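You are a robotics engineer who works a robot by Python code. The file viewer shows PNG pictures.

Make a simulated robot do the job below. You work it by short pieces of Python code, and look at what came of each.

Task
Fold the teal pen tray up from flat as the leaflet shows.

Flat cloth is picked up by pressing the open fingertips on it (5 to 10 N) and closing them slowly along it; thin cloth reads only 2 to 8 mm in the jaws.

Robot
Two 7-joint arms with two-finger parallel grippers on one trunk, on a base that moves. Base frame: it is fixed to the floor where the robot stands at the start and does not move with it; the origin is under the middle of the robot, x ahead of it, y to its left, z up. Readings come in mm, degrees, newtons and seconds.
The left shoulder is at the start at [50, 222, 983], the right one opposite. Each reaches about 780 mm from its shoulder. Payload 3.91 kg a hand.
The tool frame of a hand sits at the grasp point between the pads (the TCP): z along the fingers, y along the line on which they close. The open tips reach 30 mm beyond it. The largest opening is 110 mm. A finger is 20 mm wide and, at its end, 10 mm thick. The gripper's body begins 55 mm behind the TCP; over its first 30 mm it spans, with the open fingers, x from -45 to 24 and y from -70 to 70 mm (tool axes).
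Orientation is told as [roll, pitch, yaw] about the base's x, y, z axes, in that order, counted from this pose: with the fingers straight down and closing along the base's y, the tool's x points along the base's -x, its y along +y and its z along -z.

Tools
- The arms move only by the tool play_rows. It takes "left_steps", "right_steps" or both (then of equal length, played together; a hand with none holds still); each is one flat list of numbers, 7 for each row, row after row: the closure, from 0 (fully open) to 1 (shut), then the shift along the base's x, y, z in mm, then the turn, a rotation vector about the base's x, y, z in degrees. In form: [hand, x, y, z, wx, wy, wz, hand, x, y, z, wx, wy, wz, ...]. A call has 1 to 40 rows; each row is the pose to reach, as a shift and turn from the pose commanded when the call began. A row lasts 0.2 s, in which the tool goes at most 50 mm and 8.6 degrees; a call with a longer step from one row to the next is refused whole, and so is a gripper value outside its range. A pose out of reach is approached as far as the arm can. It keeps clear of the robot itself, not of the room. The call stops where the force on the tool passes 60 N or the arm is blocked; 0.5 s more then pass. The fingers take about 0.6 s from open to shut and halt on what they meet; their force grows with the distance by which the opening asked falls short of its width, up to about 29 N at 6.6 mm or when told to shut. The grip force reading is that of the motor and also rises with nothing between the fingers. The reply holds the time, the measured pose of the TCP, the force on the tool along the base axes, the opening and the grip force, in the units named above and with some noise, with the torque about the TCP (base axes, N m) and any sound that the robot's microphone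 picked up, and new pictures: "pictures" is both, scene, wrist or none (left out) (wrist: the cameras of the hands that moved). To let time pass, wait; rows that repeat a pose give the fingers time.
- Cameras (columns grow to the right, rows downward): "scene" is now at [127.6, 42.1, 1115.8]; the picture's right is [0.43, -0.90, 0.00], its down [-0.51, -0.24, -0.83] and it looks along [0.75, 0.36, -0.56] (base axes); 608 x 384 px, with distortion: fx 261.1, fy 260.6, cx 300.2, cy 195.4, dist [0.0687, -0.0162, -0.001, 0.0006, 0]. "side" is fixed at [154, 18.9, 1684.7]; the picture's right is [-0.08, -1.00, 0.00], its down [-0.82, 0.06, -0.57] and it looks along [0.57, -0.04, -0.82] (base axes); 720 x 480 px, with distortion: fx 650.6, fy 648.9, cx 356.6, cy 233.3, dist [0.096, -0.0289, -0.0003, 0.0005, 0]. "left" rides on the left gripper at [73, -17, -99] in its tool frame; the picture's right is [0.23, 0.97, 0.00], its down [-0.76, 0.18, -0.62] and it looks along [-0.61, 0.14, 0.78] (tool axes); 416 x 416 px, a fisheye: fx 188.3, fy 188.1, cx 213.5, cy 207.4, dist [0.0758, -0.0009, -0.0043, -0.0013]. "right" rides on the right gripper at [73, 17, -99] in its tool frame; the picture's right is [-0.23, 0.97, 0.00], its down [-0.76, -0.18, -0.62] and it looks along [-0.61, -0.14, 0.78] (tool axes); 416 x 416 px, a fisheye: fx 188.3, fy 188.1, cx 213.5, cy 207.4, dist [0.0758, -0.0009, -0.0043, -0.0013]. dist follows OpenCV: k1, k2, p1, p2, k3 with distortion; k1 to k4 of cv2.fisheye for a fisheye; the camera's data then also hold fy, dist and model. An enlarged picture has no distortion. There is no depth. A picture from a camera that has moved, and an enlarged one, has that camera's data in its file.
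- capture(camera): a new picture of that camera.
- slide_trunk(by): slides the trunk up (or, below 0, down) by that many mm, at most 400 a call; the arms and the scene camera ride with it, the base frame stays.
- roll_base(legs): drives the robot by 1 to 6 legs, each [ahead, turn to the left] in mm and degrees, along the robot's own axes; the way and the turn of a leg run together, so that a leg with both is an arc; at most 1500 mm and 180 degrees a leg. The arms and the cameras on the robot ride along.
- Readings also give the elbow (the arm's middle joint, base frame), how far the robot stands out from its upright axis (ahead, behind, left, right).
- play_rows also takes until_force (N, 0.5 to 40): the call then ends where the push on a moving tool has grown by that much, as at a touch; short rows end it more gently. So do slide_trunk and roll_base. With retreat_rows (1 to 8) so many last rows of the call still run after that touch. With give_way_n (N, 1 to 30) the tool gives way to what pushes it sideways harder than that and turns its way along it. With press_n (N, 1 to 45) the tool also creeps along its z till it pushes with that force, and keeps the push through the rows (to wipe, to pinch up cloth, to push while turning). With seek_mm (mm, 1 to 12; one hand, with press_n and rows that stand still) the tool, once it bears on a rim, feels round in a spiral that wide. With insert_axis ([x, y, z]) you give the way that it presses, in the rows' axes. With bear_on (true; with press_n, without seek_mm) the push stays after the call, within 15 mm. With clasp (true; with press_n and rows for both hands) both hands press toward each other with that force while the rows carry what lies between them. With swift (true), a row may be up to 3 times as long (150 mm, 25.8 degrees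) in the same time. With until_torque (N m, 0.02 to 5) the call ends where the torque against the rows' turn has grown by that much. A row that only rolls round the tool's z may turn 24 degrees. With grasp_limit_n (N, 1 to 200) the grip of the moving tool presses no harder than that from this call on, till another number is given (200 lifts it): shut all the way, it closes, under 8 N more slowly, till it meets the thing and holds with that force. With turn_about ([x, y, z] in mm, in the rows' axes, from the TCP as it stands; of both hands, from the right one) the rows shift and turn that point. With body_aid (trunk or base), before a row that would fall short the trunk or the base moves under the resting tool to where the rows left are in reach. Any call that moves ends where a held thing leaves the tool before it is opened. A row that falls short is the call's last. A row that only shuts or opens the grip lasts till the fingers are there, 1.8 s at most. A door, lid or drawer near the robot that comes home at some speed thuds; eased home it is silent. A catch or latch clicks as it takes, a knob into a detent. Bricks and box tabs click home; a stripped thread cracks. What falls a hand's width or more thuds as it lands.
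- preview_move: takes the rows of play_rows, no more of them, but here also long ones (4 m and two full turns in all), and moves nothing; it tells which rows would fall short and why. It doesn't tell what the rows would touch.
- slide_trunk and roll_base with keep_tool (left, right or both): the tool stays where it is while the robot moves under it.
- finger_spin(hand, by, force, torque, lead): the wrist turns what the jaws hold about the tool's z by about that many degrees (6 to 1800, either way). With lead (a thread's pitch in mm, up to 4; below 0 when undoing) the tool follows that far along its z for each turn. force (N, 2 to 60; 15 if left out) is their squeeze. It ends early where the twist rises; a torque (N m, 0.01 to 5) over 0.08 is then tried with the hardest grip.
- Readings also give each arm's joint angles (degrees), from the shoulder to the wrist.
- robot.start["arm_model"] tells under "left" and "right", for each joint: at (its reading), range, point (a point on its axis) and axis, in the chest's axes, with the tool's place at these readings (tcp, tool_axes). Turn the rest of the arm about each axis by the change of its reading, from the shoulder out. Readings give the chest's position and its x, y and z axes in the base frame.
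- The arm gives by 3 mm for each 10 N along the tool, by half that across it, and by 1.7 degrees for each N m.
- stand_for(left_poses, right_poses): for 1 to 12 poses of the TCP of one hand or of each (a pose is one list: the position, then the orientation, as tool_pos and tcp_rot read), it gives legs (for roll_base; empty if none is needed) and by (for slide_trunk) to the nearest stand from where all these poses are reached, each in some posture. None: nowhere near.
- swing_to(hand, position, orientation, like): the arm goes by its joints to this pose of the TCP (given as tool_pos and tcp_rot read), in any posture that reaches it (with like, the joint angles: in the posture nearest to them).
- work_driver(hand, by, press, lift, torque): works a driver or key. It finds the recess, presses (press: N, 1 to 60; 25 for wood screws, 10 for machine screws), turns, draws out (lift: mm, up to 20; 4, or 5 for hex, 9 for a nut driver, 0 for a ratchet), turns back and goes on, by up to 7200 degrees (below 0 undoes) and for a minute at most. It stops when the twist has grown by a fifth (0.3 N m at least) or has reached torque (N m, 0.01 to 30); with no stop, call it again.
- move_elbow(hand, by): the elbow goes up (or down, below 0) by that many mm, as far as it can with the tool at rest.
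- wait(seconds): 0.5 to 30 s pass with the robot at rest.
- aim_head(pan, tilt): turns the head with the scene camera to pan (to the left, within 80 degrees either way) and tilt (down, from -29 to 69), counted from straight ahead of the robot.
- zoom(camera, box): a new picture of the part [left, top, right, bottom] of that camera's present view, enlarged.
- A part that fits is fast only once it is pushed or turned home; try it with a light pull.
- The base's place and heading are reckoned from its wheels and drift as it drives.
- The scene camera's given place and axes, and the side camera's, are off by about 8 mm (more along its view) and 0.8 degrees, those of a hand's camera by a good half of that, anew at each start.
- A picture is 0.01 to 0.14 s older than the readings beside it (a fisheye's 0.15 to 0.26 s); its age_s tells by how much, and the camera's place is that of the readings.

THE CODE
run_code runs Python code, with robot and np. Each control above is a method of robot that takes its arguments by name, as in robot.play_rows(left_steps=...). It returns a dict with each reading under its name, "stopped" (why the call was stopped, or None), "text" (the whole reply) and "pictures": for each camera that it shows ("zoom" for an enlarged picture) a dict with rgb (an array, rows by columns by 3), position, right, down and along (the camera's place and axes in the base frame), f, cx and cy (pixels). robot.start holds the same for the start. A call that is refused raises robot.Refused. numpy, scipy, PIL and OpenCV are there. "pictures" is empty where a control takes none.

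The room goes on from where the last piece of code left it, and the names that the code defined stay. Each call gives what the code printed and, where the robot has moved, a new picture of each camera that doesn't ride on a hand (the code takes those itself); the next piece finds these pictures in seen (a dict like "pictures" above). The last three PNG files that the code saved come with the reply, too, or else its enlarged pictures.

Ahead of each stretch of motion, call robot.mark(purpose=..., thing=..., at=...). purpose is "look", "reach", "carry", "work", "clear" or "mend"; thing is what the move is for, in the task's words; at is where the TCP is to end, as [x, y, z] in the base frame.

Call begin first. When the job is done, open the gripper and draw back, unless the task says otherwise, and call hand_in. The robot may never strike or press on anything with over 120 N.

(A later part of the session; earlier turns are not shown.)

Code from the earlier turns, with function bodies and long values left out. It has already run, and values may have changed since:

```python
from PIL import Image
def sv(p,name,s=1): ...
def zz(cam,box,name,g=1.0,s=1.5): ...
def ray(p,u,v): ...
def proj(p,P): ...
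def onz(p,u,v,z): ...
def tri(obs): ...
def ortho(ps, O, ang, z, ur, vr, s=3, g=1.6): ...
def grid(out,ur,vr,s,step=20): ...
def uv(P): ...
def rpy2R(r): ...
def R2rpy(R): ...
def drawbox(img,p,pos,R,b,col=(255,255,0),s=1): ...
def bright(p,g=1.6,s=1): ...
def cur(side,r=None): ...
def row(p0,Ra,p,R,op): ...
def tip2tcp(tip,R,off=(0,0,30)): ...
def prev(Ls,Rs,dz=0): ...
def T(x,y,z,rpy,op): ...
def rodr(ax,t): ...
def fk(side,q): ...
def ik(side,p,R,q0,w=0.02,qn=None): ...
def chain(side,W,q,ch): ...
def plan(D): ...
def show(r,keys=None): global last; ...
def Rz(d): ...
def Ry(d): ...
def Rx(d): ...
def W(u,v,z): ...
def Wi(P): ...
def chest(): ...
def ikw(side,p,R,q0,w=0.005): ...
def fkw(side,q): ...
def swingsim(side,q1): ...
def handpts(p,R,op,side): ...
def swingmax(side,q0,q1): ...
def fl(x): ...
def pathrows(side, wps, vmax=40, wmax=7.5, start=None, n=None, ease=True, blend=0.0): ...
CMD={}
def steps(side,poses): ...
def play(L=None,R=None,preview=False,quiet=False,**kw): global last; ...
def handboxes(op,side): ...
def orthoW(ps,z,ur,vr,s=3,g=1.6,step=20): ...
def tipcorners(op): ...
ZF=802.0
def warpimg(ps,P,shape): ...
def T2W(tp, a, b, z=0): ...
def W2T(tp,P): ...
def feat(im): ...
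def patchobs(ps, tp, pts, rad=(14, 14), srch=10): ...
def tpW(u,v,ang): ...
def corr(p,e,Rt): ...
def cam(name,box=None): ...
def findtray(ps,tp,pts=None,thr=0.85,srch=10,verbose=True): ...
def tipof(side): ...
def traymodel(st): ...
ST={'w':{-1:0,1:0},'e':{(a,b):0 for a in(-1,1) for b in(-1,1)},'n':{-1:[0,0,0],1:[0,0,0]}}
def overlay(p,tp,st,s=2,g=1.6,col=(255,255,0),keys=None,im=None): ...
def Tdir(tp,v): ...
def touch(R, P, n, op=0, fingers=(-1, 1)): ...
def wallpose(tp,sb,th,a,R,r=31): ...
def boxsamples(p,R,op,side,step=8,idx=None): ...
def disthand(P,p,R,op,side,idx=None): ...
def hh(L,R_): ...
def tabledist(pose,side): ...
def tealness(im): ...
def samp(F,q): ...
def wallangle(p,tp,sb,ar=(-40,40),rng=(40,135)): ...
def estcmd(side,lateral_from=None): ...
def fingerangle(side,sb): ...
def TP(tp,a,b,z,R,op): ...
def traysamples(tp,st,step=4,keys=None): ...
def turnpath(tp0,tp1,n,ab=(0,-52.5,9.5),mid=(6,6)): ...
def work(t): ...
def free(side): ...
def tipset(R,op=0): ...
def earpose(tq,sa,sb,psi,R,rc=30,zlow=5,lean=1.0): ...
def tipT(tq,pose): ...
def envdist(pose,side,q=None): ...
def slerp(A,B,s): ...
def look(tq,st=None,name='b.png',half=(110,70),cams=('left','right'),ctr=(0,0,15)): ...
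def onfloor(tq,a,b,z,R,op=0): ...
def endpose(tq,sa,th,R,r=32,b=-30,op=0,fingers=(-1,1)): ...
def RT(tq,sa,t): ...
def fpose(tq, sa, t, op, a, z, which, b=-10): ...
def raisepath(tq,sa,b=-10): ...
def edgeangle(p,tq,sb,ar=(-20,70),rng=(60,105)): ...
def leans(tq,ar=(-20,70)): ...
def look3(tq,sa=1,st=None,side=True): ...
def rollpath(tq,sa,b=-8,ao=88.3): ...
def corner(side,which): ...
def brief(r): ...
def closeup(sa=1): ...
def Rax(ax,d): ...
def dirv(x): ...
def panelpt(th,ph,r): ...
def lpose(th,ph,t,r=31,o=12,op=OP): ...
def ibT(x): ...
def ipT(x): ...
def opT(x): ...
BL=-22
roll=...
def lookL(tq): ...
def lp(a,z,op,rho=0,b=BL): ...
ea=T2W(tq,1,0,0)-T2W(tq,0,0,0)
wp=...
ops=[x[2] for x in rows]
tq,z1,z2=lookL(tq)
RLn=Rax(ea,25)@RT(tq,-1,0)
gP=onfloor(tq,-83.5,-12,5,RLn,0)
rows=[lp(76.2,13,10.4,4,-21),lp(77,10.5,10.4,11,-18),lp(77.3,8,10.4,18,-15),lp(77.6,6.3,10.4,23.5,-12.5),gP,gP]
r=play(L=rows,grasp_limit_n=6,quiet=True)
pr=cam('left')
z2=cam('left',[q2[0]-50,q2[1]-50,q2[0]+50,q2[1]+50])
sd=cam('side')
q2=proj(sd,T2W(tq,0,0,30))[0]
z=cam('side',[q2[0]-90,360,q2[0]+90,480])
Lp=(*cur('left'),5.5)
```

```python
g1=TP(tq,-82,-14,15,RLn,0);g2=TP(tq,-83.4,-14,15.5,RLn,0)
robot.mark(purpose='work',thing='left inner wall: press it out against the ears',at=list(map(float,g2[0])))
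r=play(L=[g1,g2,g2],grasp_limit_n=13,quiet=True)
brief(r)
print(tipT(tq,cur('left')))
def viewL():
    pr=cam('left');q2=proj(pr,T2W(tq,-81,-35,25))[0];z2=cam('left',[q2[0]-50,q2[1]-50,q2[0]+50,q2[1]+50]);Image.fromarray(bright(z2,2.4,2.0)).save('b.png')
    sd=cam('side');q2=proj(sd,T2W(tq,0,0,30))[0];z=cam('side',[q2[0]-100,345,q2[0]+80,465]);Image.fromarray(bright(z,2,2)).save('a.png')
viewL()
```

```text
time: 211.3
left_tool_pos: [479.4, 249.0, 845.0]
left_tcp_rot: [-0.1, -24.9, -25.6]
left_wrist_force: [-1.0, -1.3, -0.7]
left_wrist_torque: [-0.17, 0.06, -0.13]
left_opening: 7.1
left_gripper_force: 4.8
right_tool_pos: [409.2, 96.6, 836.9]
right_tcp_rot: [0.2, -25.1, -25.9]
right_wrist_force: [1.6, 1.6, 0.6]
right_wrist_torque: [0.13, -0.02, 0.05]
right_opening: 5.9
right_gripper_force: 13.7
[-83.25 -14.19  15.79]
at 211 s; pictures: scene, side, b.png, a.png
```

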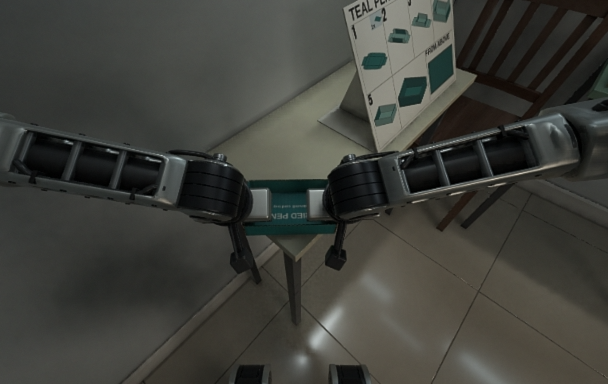

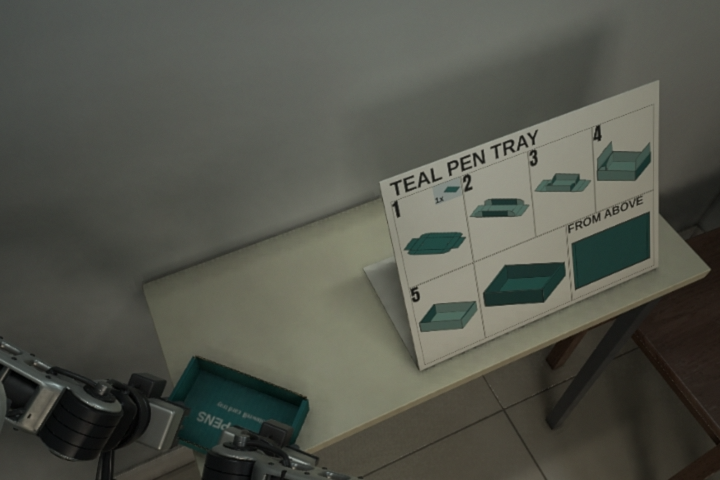

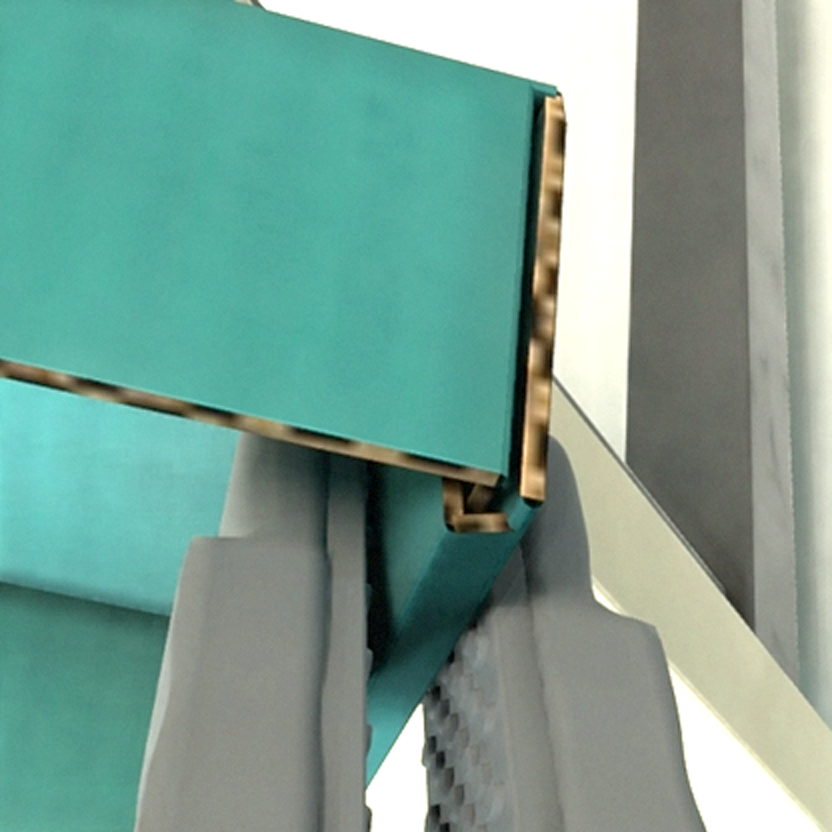

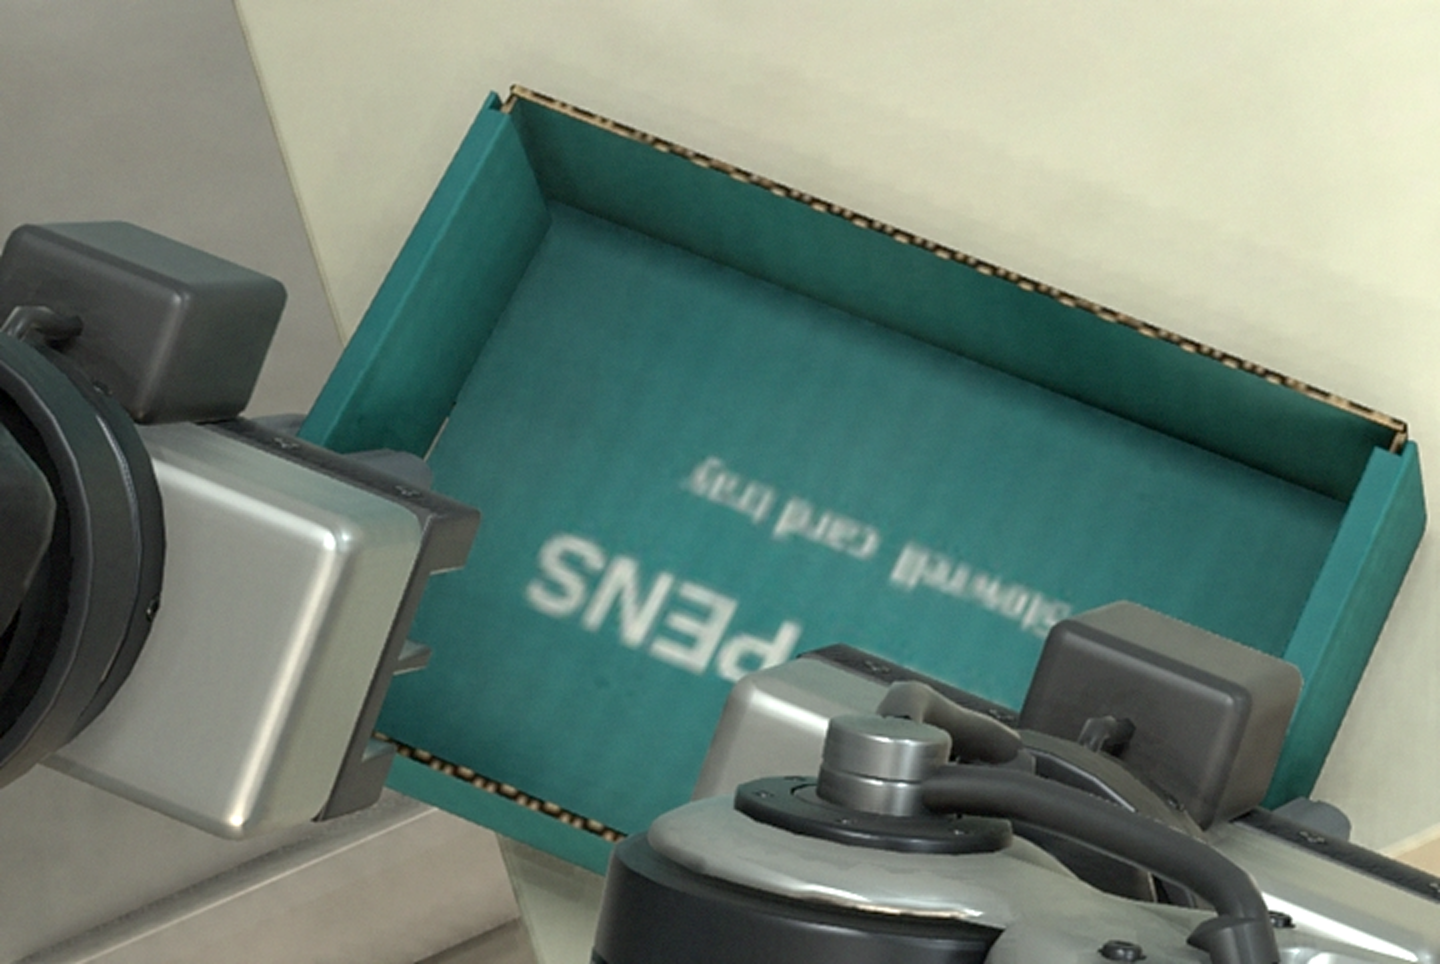

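```python
c=robot.capture(camera='left');print({k:c[k] for k in c if k not in('pictures','text')});print(c['text'][:600])
viewL()
Rq=Rax(Rz(-30)@ea,-25)@Rz(45)@RT(tq,1,0)
gT=onfloor(tq,-82,28,52,Rq,0)
pR,RRc=CMD['right'];tr=tipT(tq,(pR,RRc));print(tr)
up=-RRc[:,2]
wR=[(pR,RRc,16),(pR+up*25,RRc,18),(pR+up*25+[0,0,28],slerp(RRc,Rq,0.1),18),TP(tq,55,15,72,slerp(RRc,Rq,0.5),10),TP(tq,-5,32,72,slerp(RRc,Rq,0.9),0),TP(tq,-65,31,66,Rq,0),gT]
rowsR=[wR[0]]+pathrows('right',wR[1:],vmax=28,wmax=7.5,start=wR[0])
Lp=(*cur('left'),6);ST['n'][-1]=[90,70,110];TSAMP=traysamples(tq,ST)
print(len(rowsR),[round(hh(Lp,x)) for x in rowsR],[round(disthand(TSAMP,*x,'right')) for x in rowsR],[envdist(x,'right') for x in rowsR[::2]])
play(R=rowsR+[(gT[0]-[0,0,20],Rq,0)],preview=True)
```

```text
{'stopped': None, 'taken': ''}
taken
[ 84.   -10.83   9.23]
14 [53, 53, 54, 54, 53, 54, 58, 53, 53, 56, 51, 42, 37, 35] [4, 5, 6, 16, 20, 24, 29, 35, 32, 29, 27, 25, 18, 9] [(307, 192, 7), (315, 198, 44), (296, 167, 62), (265, 132, 70), (224, 117, 70), (171, 112, 68), (124, 140, 60)]
preview 15 every row is in reach
at 211 s; pictures: scene, side, b.png, a.png
```

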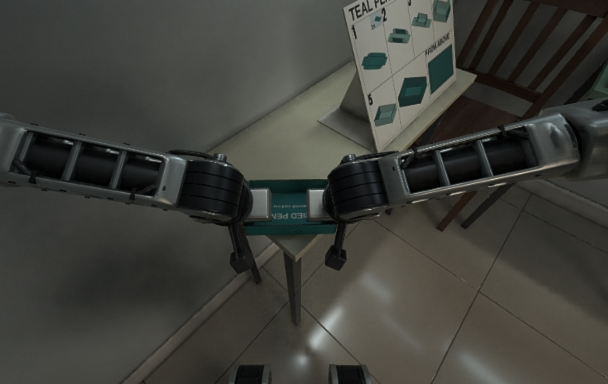

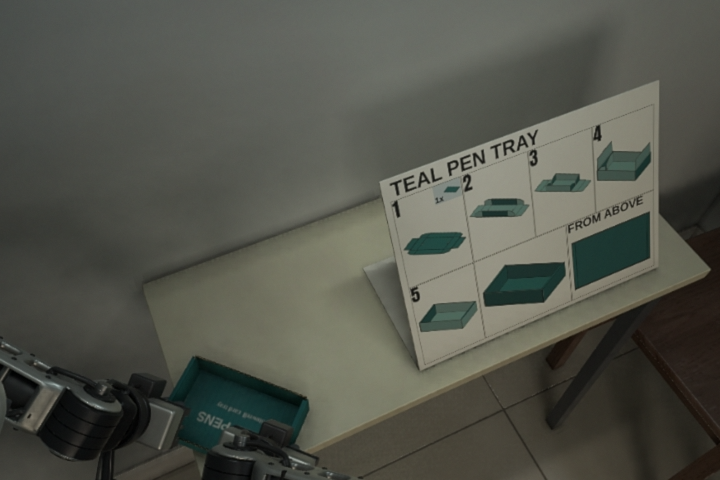

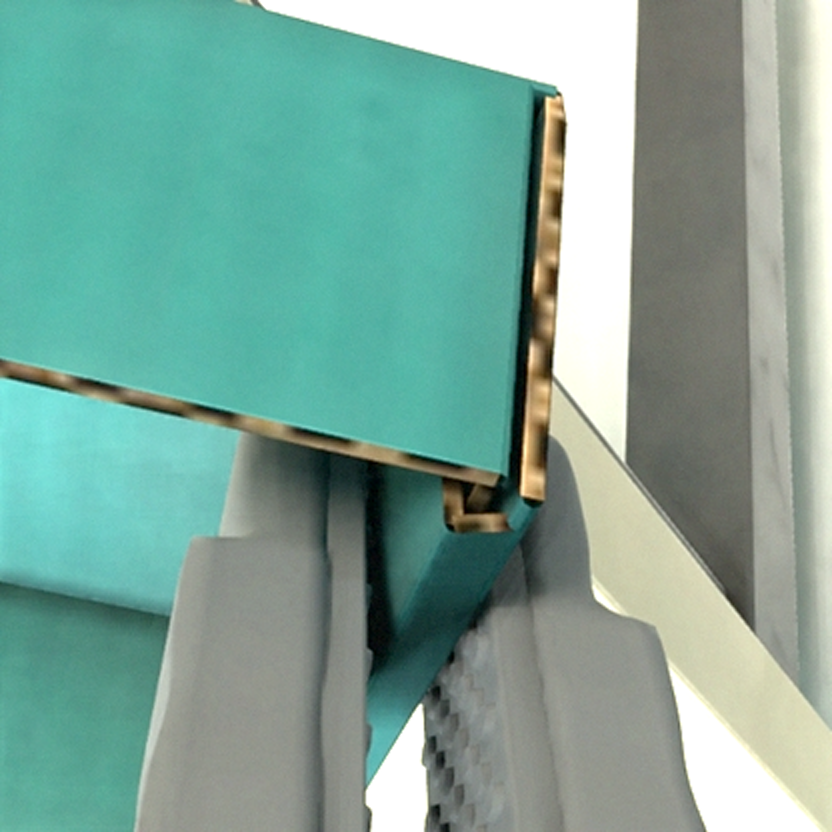

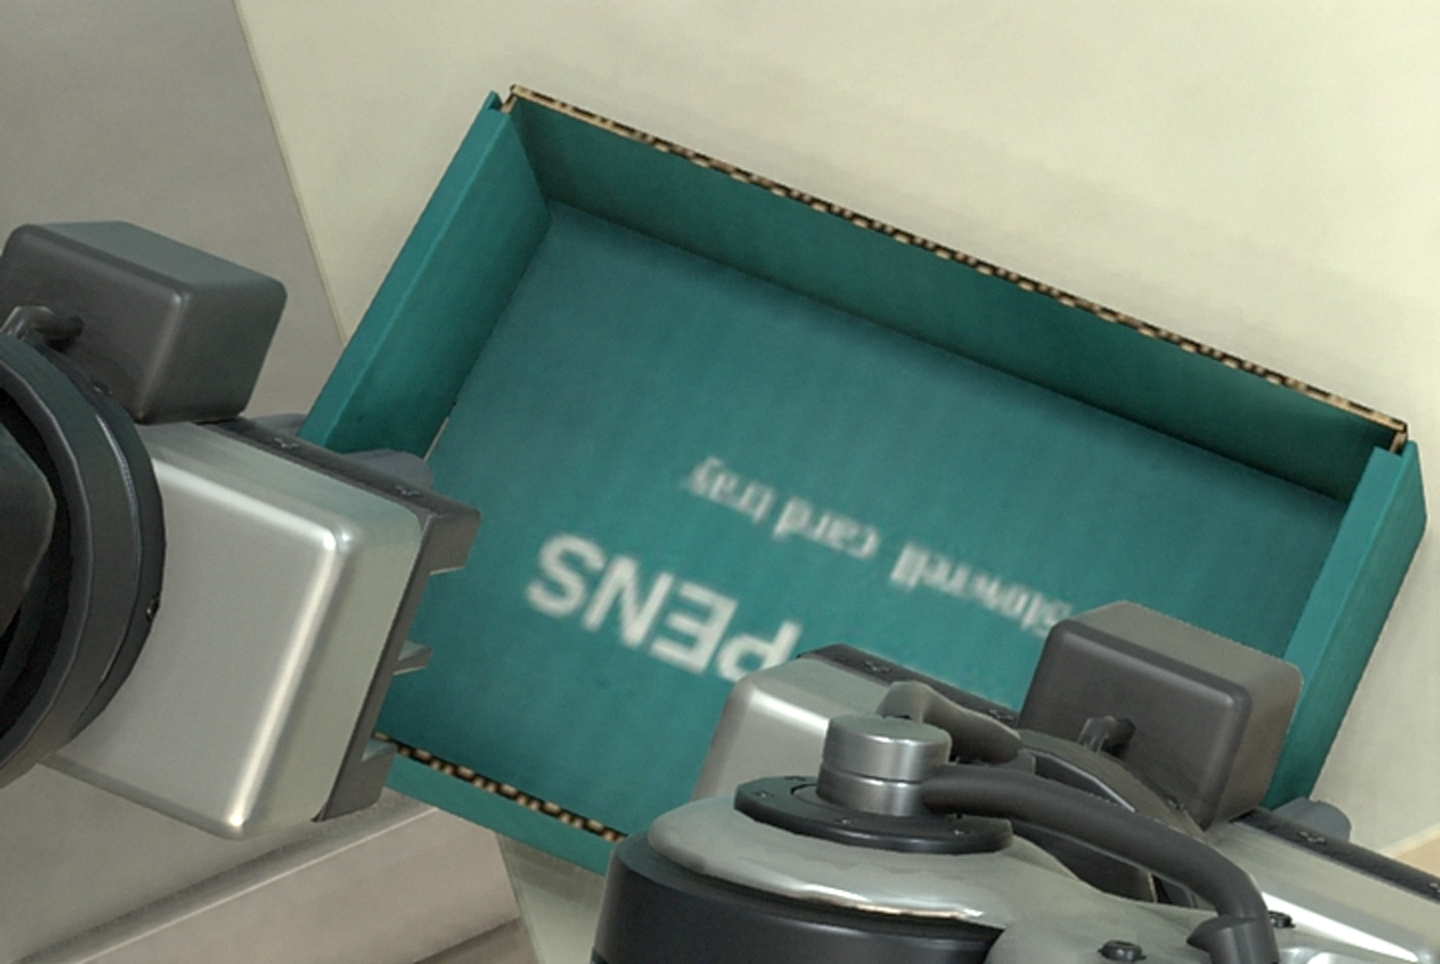

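```python
g2=(*CMD['left'],0)
robot.mark(purpose='work',thing='left inner wall: press it out against the ears',at=list(map(float,g2[0])))
r=play(L=[g2,g2],grasp_limit_n=15,quiet=True)
brief(r)
print(tipT(tq,cur('left')))
viewL()
sd=cam('side');q2=proj(sd,T2W(tq,-70,20,10))[0];z=cam('side',[q2[0]-42,q2[1]-28,q2[0]+42,q2[1]+28]);Image.fromarray(bright(z,2.4,1.5)).save('c.png')
```

```text
time: 211.9
left_tool_pos: [479.5, 249.2, 844.7]
left_tcp_rot: [0.0, -24.9, -25.8]
left_wrist_force: [0.2, -0.6, 1.2]
left_mean force: [-0.21, -0.11, 0.21]
left_wrist_torque: [0.04, -0.02, 0.0]
left_opening: 5.9
left_gripper_force: 13.7
right_tool_pos: [409.2, 96.5, 837.2]
right_tcp_rot: [0.2, -25.1, -25.9]
right_wrist_force: [-0.3, 0.6, 0.0]
right_mean force: [0.05, 0.51, 0.24]
right_wrist_torque: [0.05, -0.01, 0.0]
right_opening: 5.9
right_gripper_force: 13.4
[-83.48 -14.19  15.49]
at 212 s; pictures: scene, side, b.png, a.png, c.png
```

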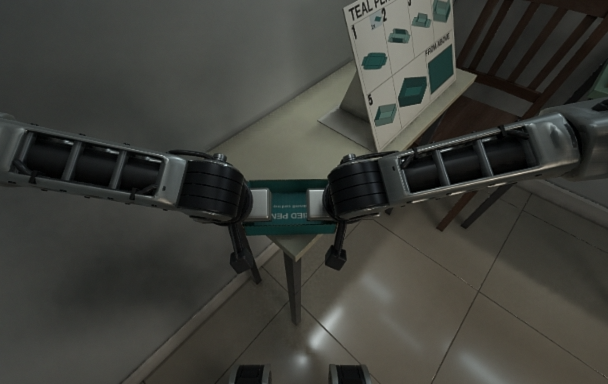

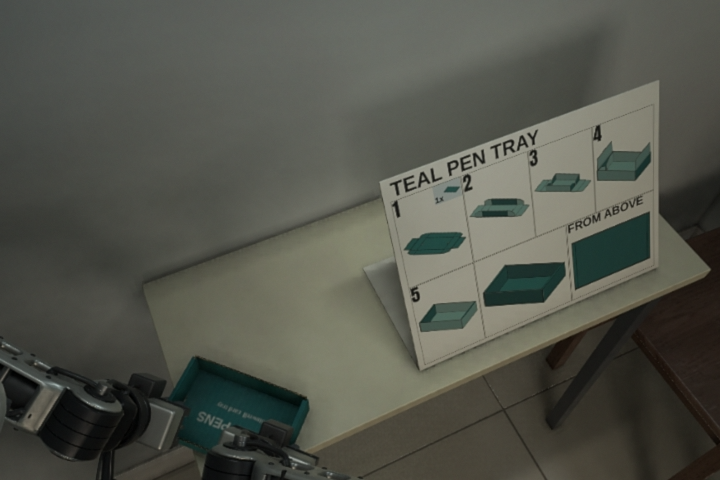

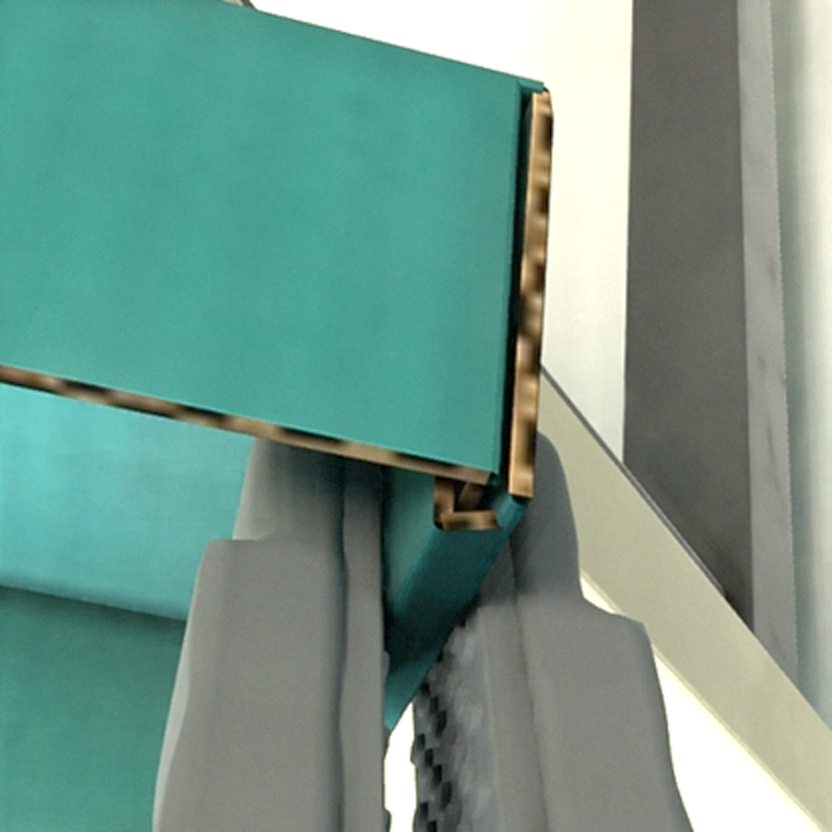

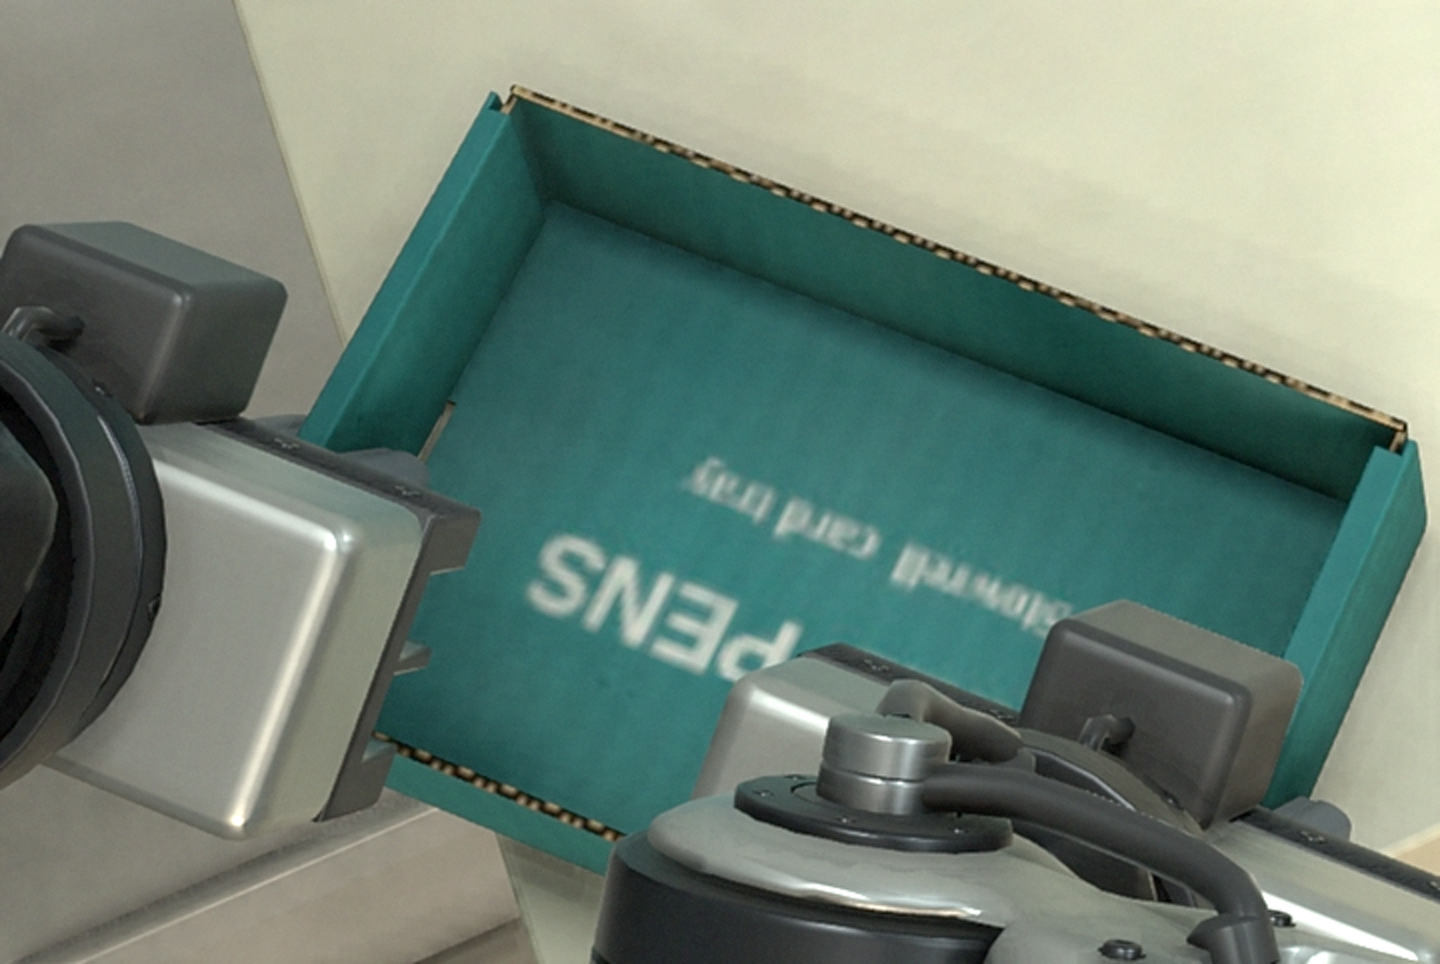

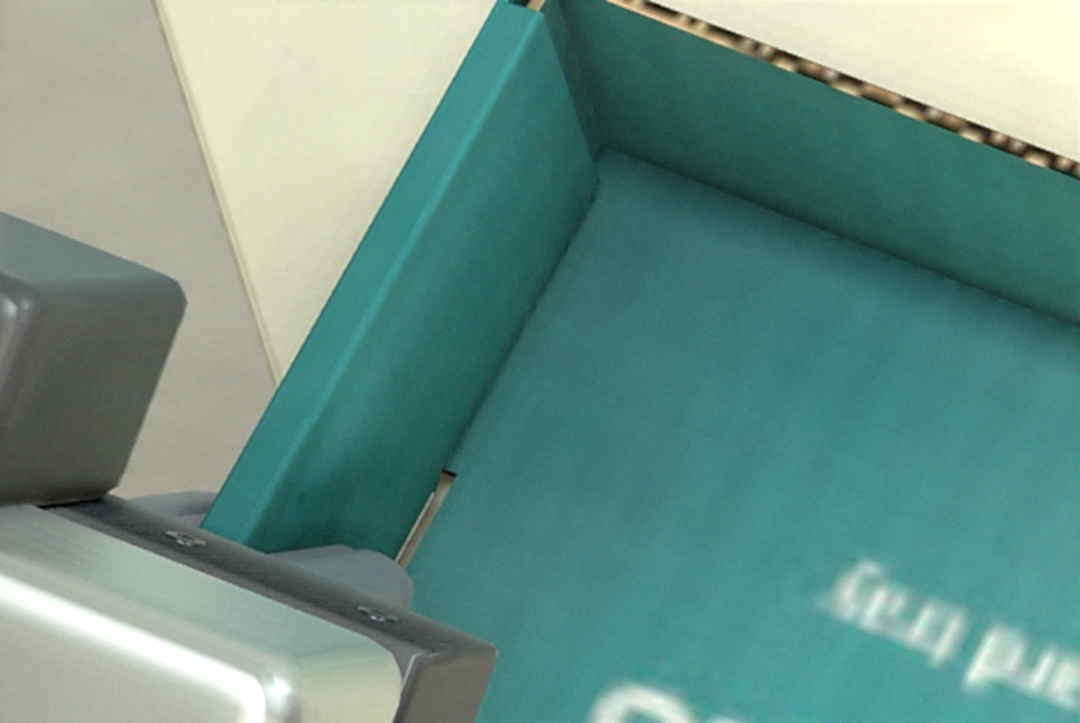

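```python
robot.mark(purpose='reach',thing='top of the left end wall',at=list(map(float,gT[0])))
r=play(R=rowsR,quiet=True)
brief(r)
print(tipT(tq,cur('right')),tipT(tq,cur('left')))
tq,PIC=look(tq,half=(75,50),ctr=(10,0,25),cams=(),name='c.png')
sc_=cam('scene');q2=proj(sc_,T2W(tq,70,0,20))[0];z1=cam('scene',[q2[0]-54,q2[1]-36,q2[0]+54,q2[1]+36]);Image.fromarray(bright(z1,2.2,2)).save('a.png')
pr=cam('right');q2=proj(pr,T2W(tq,-75,10,30))[0];z3=cam('right',[q2[0]-70,q2[1]-70,q2[0]+70,q2[1]+70]);Image.fromarray(bright(z3,2.2,2.0)).save('b.png')
```

```text
time: 215.5
left_tool_pos: [479.3, 249.0, 844.8]
left_tcp_rot: [0.0, -24.9, -25.8]
left_wrist_force: [-0.2, 0.7, -0.2]
left_wrist_torque: [0.04, 0.0, -0.02]
left_opening: 5.9
left_gripper_force: 12.8
right_tool_pos: [535.4, 212.7, 885.0]
right_tcp_rot: [24.4, 6.6, 20.7]
right_wrist_force: [0.8, -0.5, -0.3]
right_wrist_torque: [-0.01, 0.01, -0.01]
right_opening: 0.4
right_gripper_force: 3.9
[-81.01  28.23  55.86] [-83.21 -14.29  15.59]
scene 11 [0.7 1.3]; tray [66.91 75.37] -46.0
at 216 s; pictures: scene, side, c.png, a.png, b.png
```

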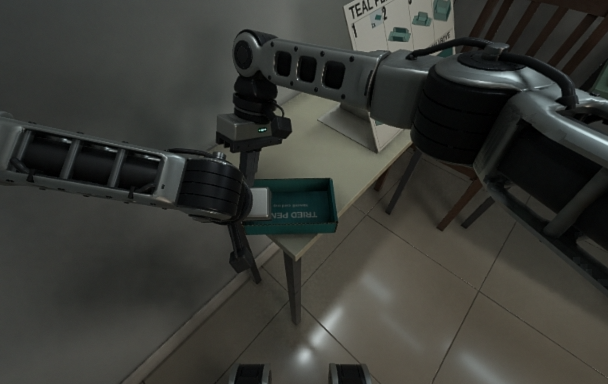

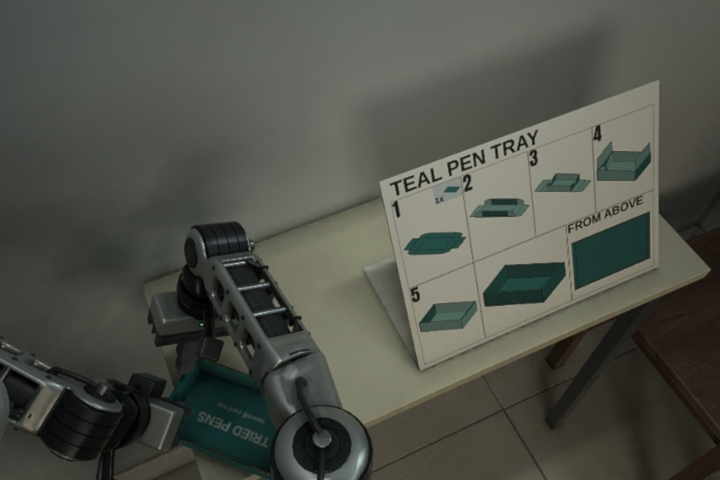

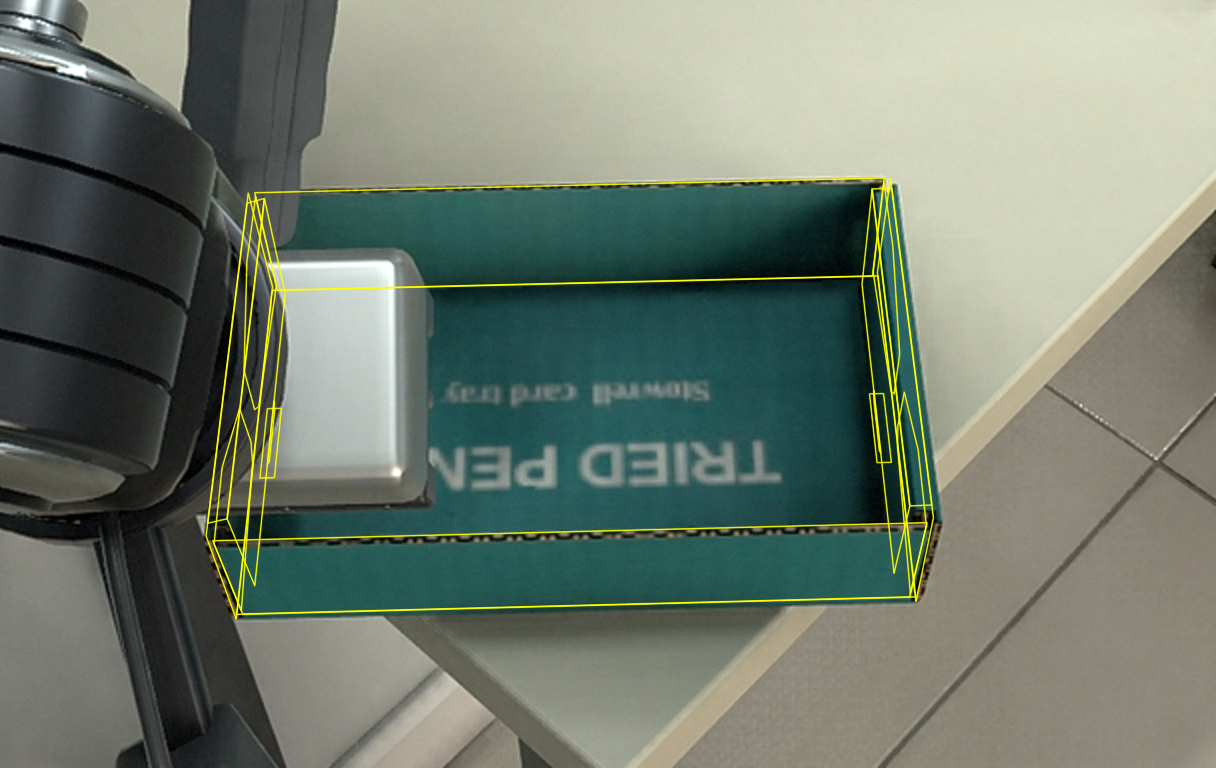

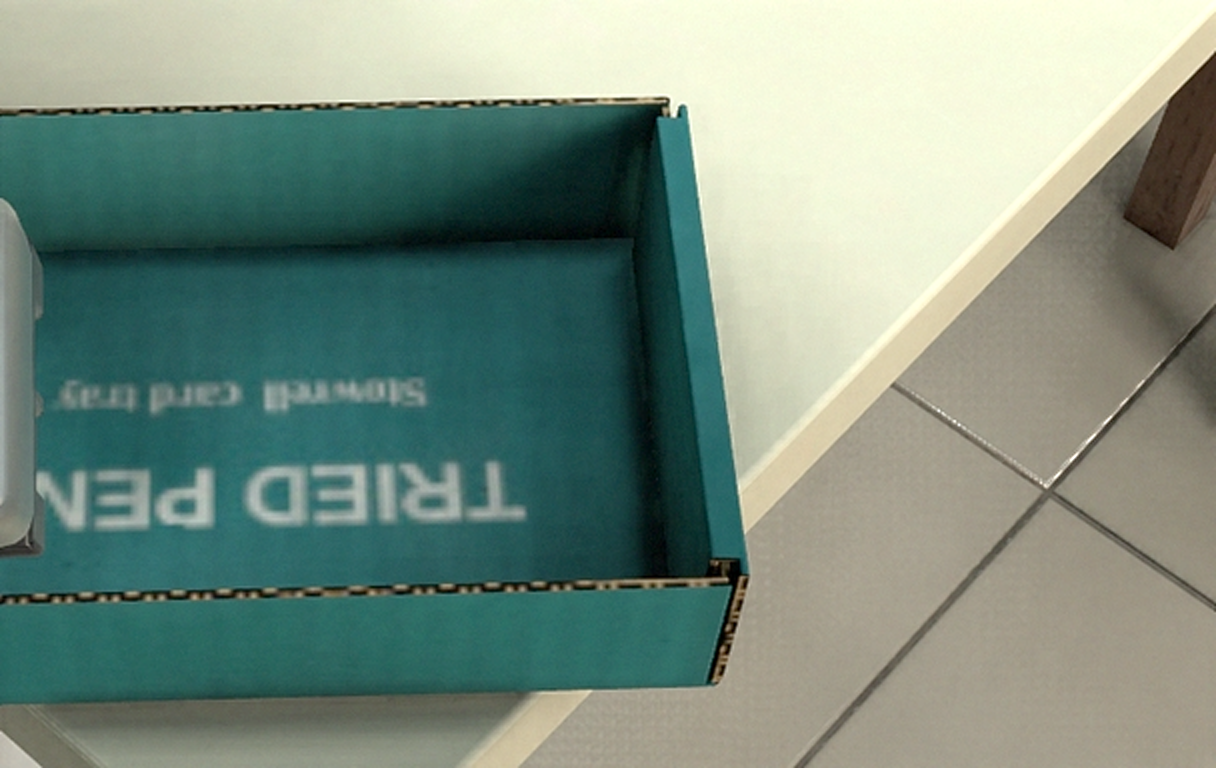

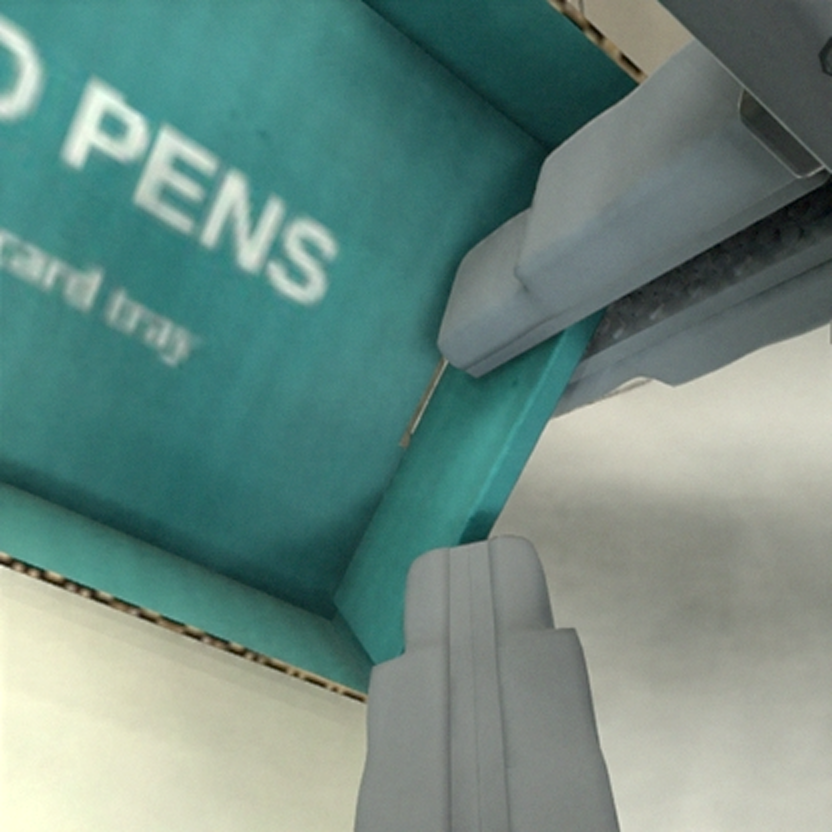

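```python
p0,R0_=CMD['right']
cs=np.array([W2T(tq,p0+R0_@[x,y,30]) for x in(-8,8) for y in(-6,6)]);print(np.round(cs,1))
low=cs[np.argsort(cs[:,2])[:2]];wgt=np.array([0.7,0.3]);da=-81.5-(low[:,0]@wgt);print(da)
ea=T2W(tq,1,0,0)-T2W(tq,0,0,0)
da=float(np.clip(da,-6,3))
rows=[(p0+ea*da*min(1,d/8)-[0,0,d],R0_,0) for d in (4,8,12,15,18,21,23,25,25)]
robot.mark(purpose='work',thing='left end wall: press its top down, tab into the slot',at=list(map(float,p0+ea*da-[0,0,13])))
r=play(R=rows,until_force=26,quiet=True)
brief(r)
print(tipT(tq,cur('right')),tipT(tq,cur('left')))
viewL()
pr=cam('right');q2=proj(pr,T2W(tq,-75,10,30))[0];z3=cam('right',[q2[0]-70,q2[1]-70,q2[0]+70,q2[1]+70]);Image.fromarray(bright(z3,2.2,2.0)).save('a.png')
```

```text
[[-85.   34.8  53.9]
 [-92.9  27.2  58.7]
 [-73.4  24.   55.6]
 [-81.2  16.3  60.5]]
0.04570552584645782
time: 217.5
left_tool_pos: [480.8, 248.5, 844.5]
left_tcp_rot: [0.1, -25.1, -25.6]
left_wrist_force: [2.8, -1.0, -0.2]
left_wrist_torque: [-0.04, -0.03, 0.02]
left_opening: 6.0
left_gripper_force: 13.7
right_tool_pos: [536.4, 213.8, 870.7]
right_tcp_rot: [24.5, 6.2, 20.9]
right_wrist_force: [-3.3, -2.6, 24.3]
right_wrist_torque: [-0.01, 0.03, 0.01]
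right_opening: 0.4
right_gripper_force: 3.6
heard: click
[-83.72  26.31  41.56] [-84.12 -15.06  15.33]
at 218 s; pictures: scene, side, b.png, a.png
```

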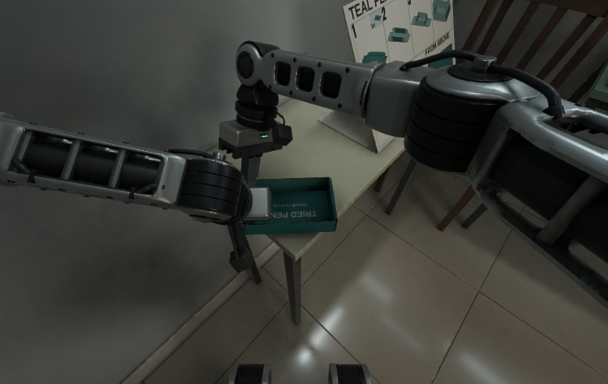

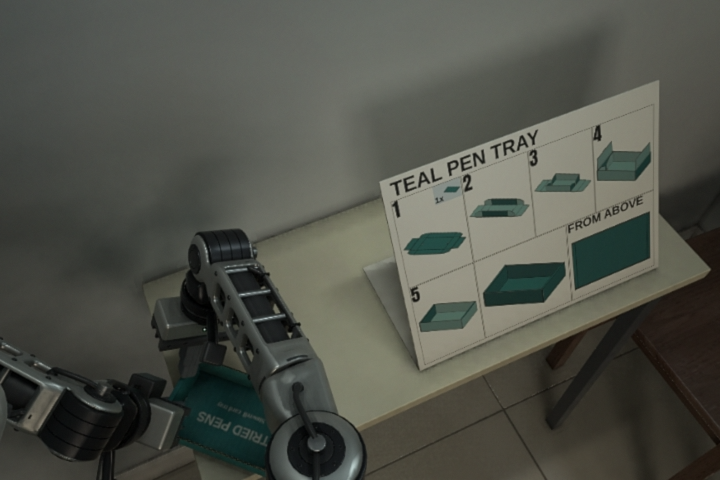

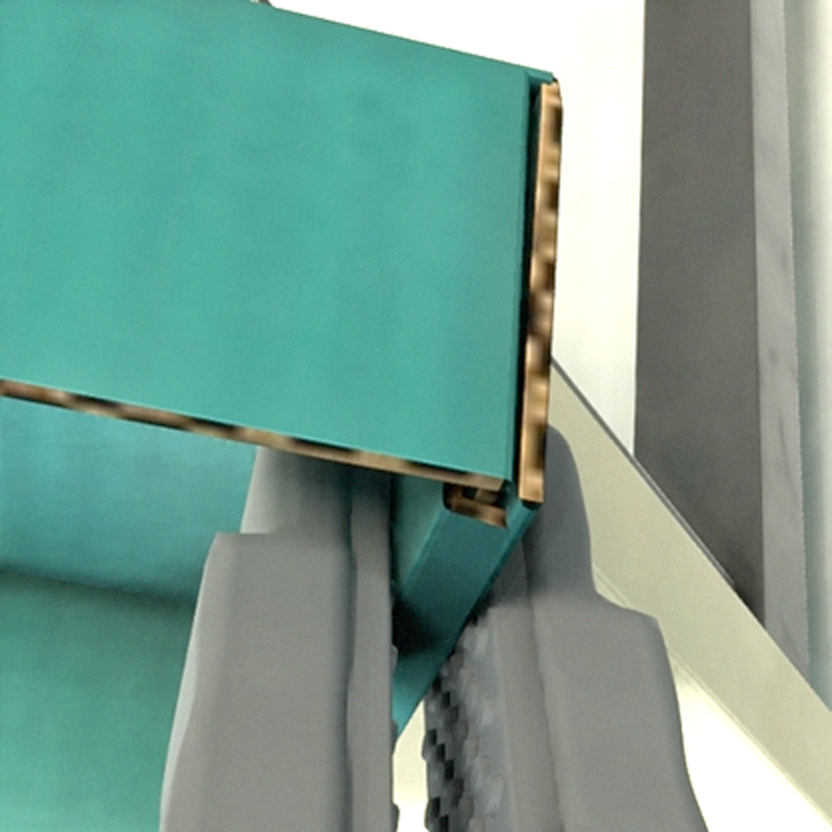

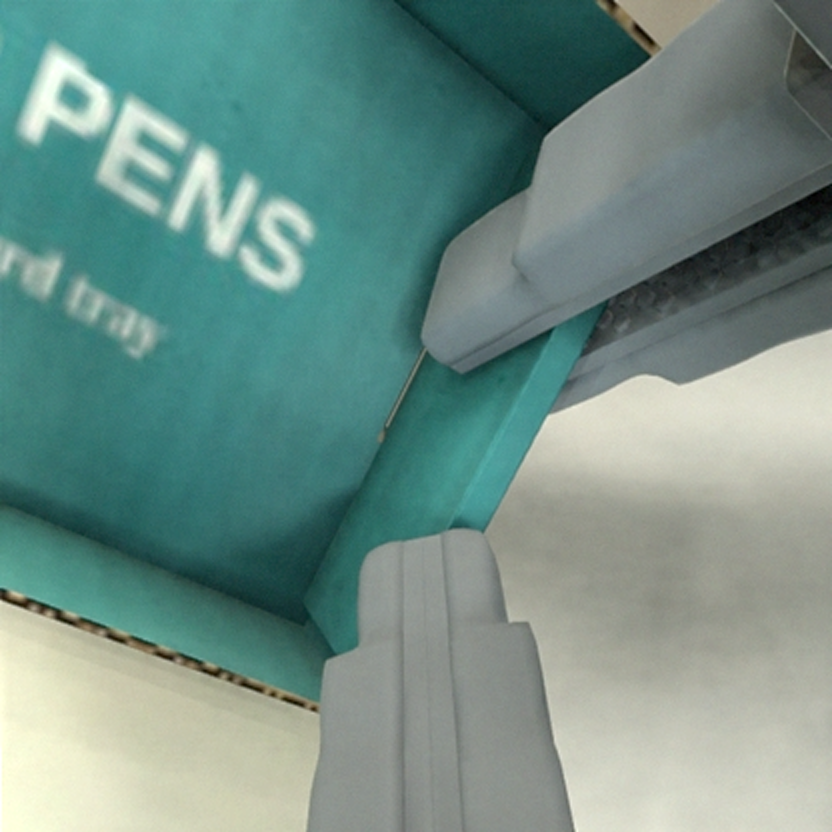

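```python
pR,RRc=CMD.get('right') or cur('right');Rv=RT(tq,1,0)
wR=[TP(tq,-80,28,70,RRc,0),TP(tq,-20,25,105,slerp(RRc,Rv,0.25),30),TP(tq,110,-30,140,slerp(RRc,Rv,0.75),70),TP(tq,185,-95,150,Rv,80)]
rowsR=pathrows('right',wR,vmax=34,wmax=7.5,start=(pR,RRc,0))
pL,RLc=CMD['left']
dW=W(130,130,0)-W(*Wi([tq[0],tq[1],ZF])[:2],0);print(dW)
sl=pathrows('left',[(pL+dW,RLc,0)],vmax=15,start=(pL,RLc,0))
rowsL=[(pL,RLc,0)]*6+sl
n=max(len(rowsL),len(rowsR));LL=rowsL+[rowsL[-1]]*(n-len(rowsL));RR=rowsR+[rowsR[-1]]*(n-len(rowsR))
print(len(rowsL),len(rowsR),[round(hh((a[0],a[1],6),b)) for a,b in zip(LL,RR)]);print([envdist(x,'right')[:2] for x in RR],envdist(LL[-1],'left'))
play(L=rowsL,R=rowsR,preview=True)
```

```text
[ 72.7  -40.98   0.  ]
13 12 [32, 32, 26, 34, 31, 44, 60, 80, 102, 124, 150, 161, 160]
[(118, 147), (126, 144), (150, 138), (175, 135), (206, 134), (237, 133), (267, 131), (296, 134), (327, 150), (358, 173), (389, 193), (405, 205), (405, 205)] (136, 236, 13)
preview 13 every row is in reach
at 218 s; pictures: scene, side
```

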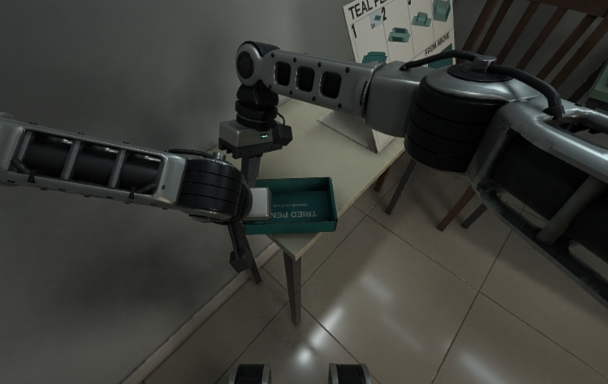

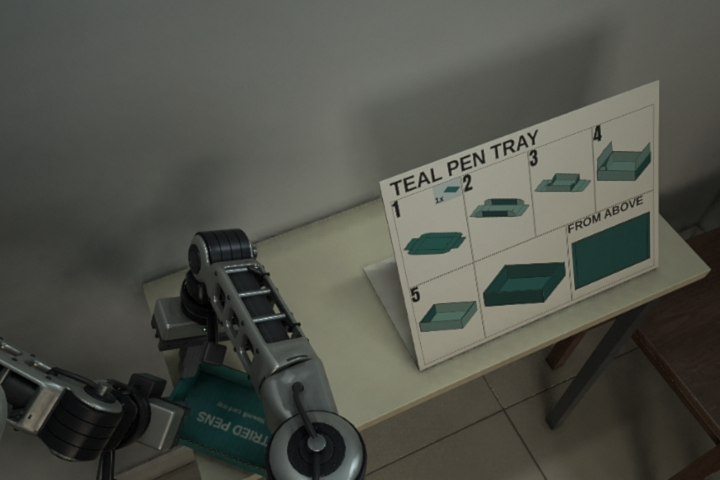

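```python
robot.mark(purpose='carry',thing='folded pen tray, fully onto the table',at=list(map(float,rowsL[-1][0])))
r=play(L=rowsL,R=rowsR,quiet=True)
brief(r)
tq=(tq[0]+dW[0],tq[1]+dW[1],tq[2]);ST['n'][-1]=[90,90,90];ST['n'][1]=[90,90,90];ST['w']={-1:89,1:89}
tq,PIC=look(tq,half=(75,50),ctr=(0,0,20),cams=(),name='c.png')
print(tipT(tq,cur('left')))
print([np.round(Wi(T2W(tq,a,b,0))[:2]) for a in(-87,87) for b in(-53,53)])
```

```text
time: 220.7
left_tool_pos: [551.9, 207.6, 846.5]
left_tcp_rot: [0.2, -24.9, -25.8]
left_wrist_force: [0.6, 0.5, 0.6]
left_wrist_torque: [0.02, -0.01, -0.02]
left_opening: 6.1
left_gripper_force: 14.3
right_tool_pos: [301.4, 36.6, 981.9]
right_tcp_rot: [0.1, -0.3, -26.7]
right_wrist_force: [0.6, 0.5, -0.1]
right_wrist_torque: [-0.01, -0.03, -0.04]
right_opening: 80.1
right_gripper_force: 0.1
scene 11 [0.  0.3]; tray [130.21 130.18] -46.4
[-83.38 -17.54  17.29]
[array([ 32., 157.]), array([109., 230.]), array([152.,  31.]), array([229., 104.])]
at 221 s; pictures: scene, side, c.png
```

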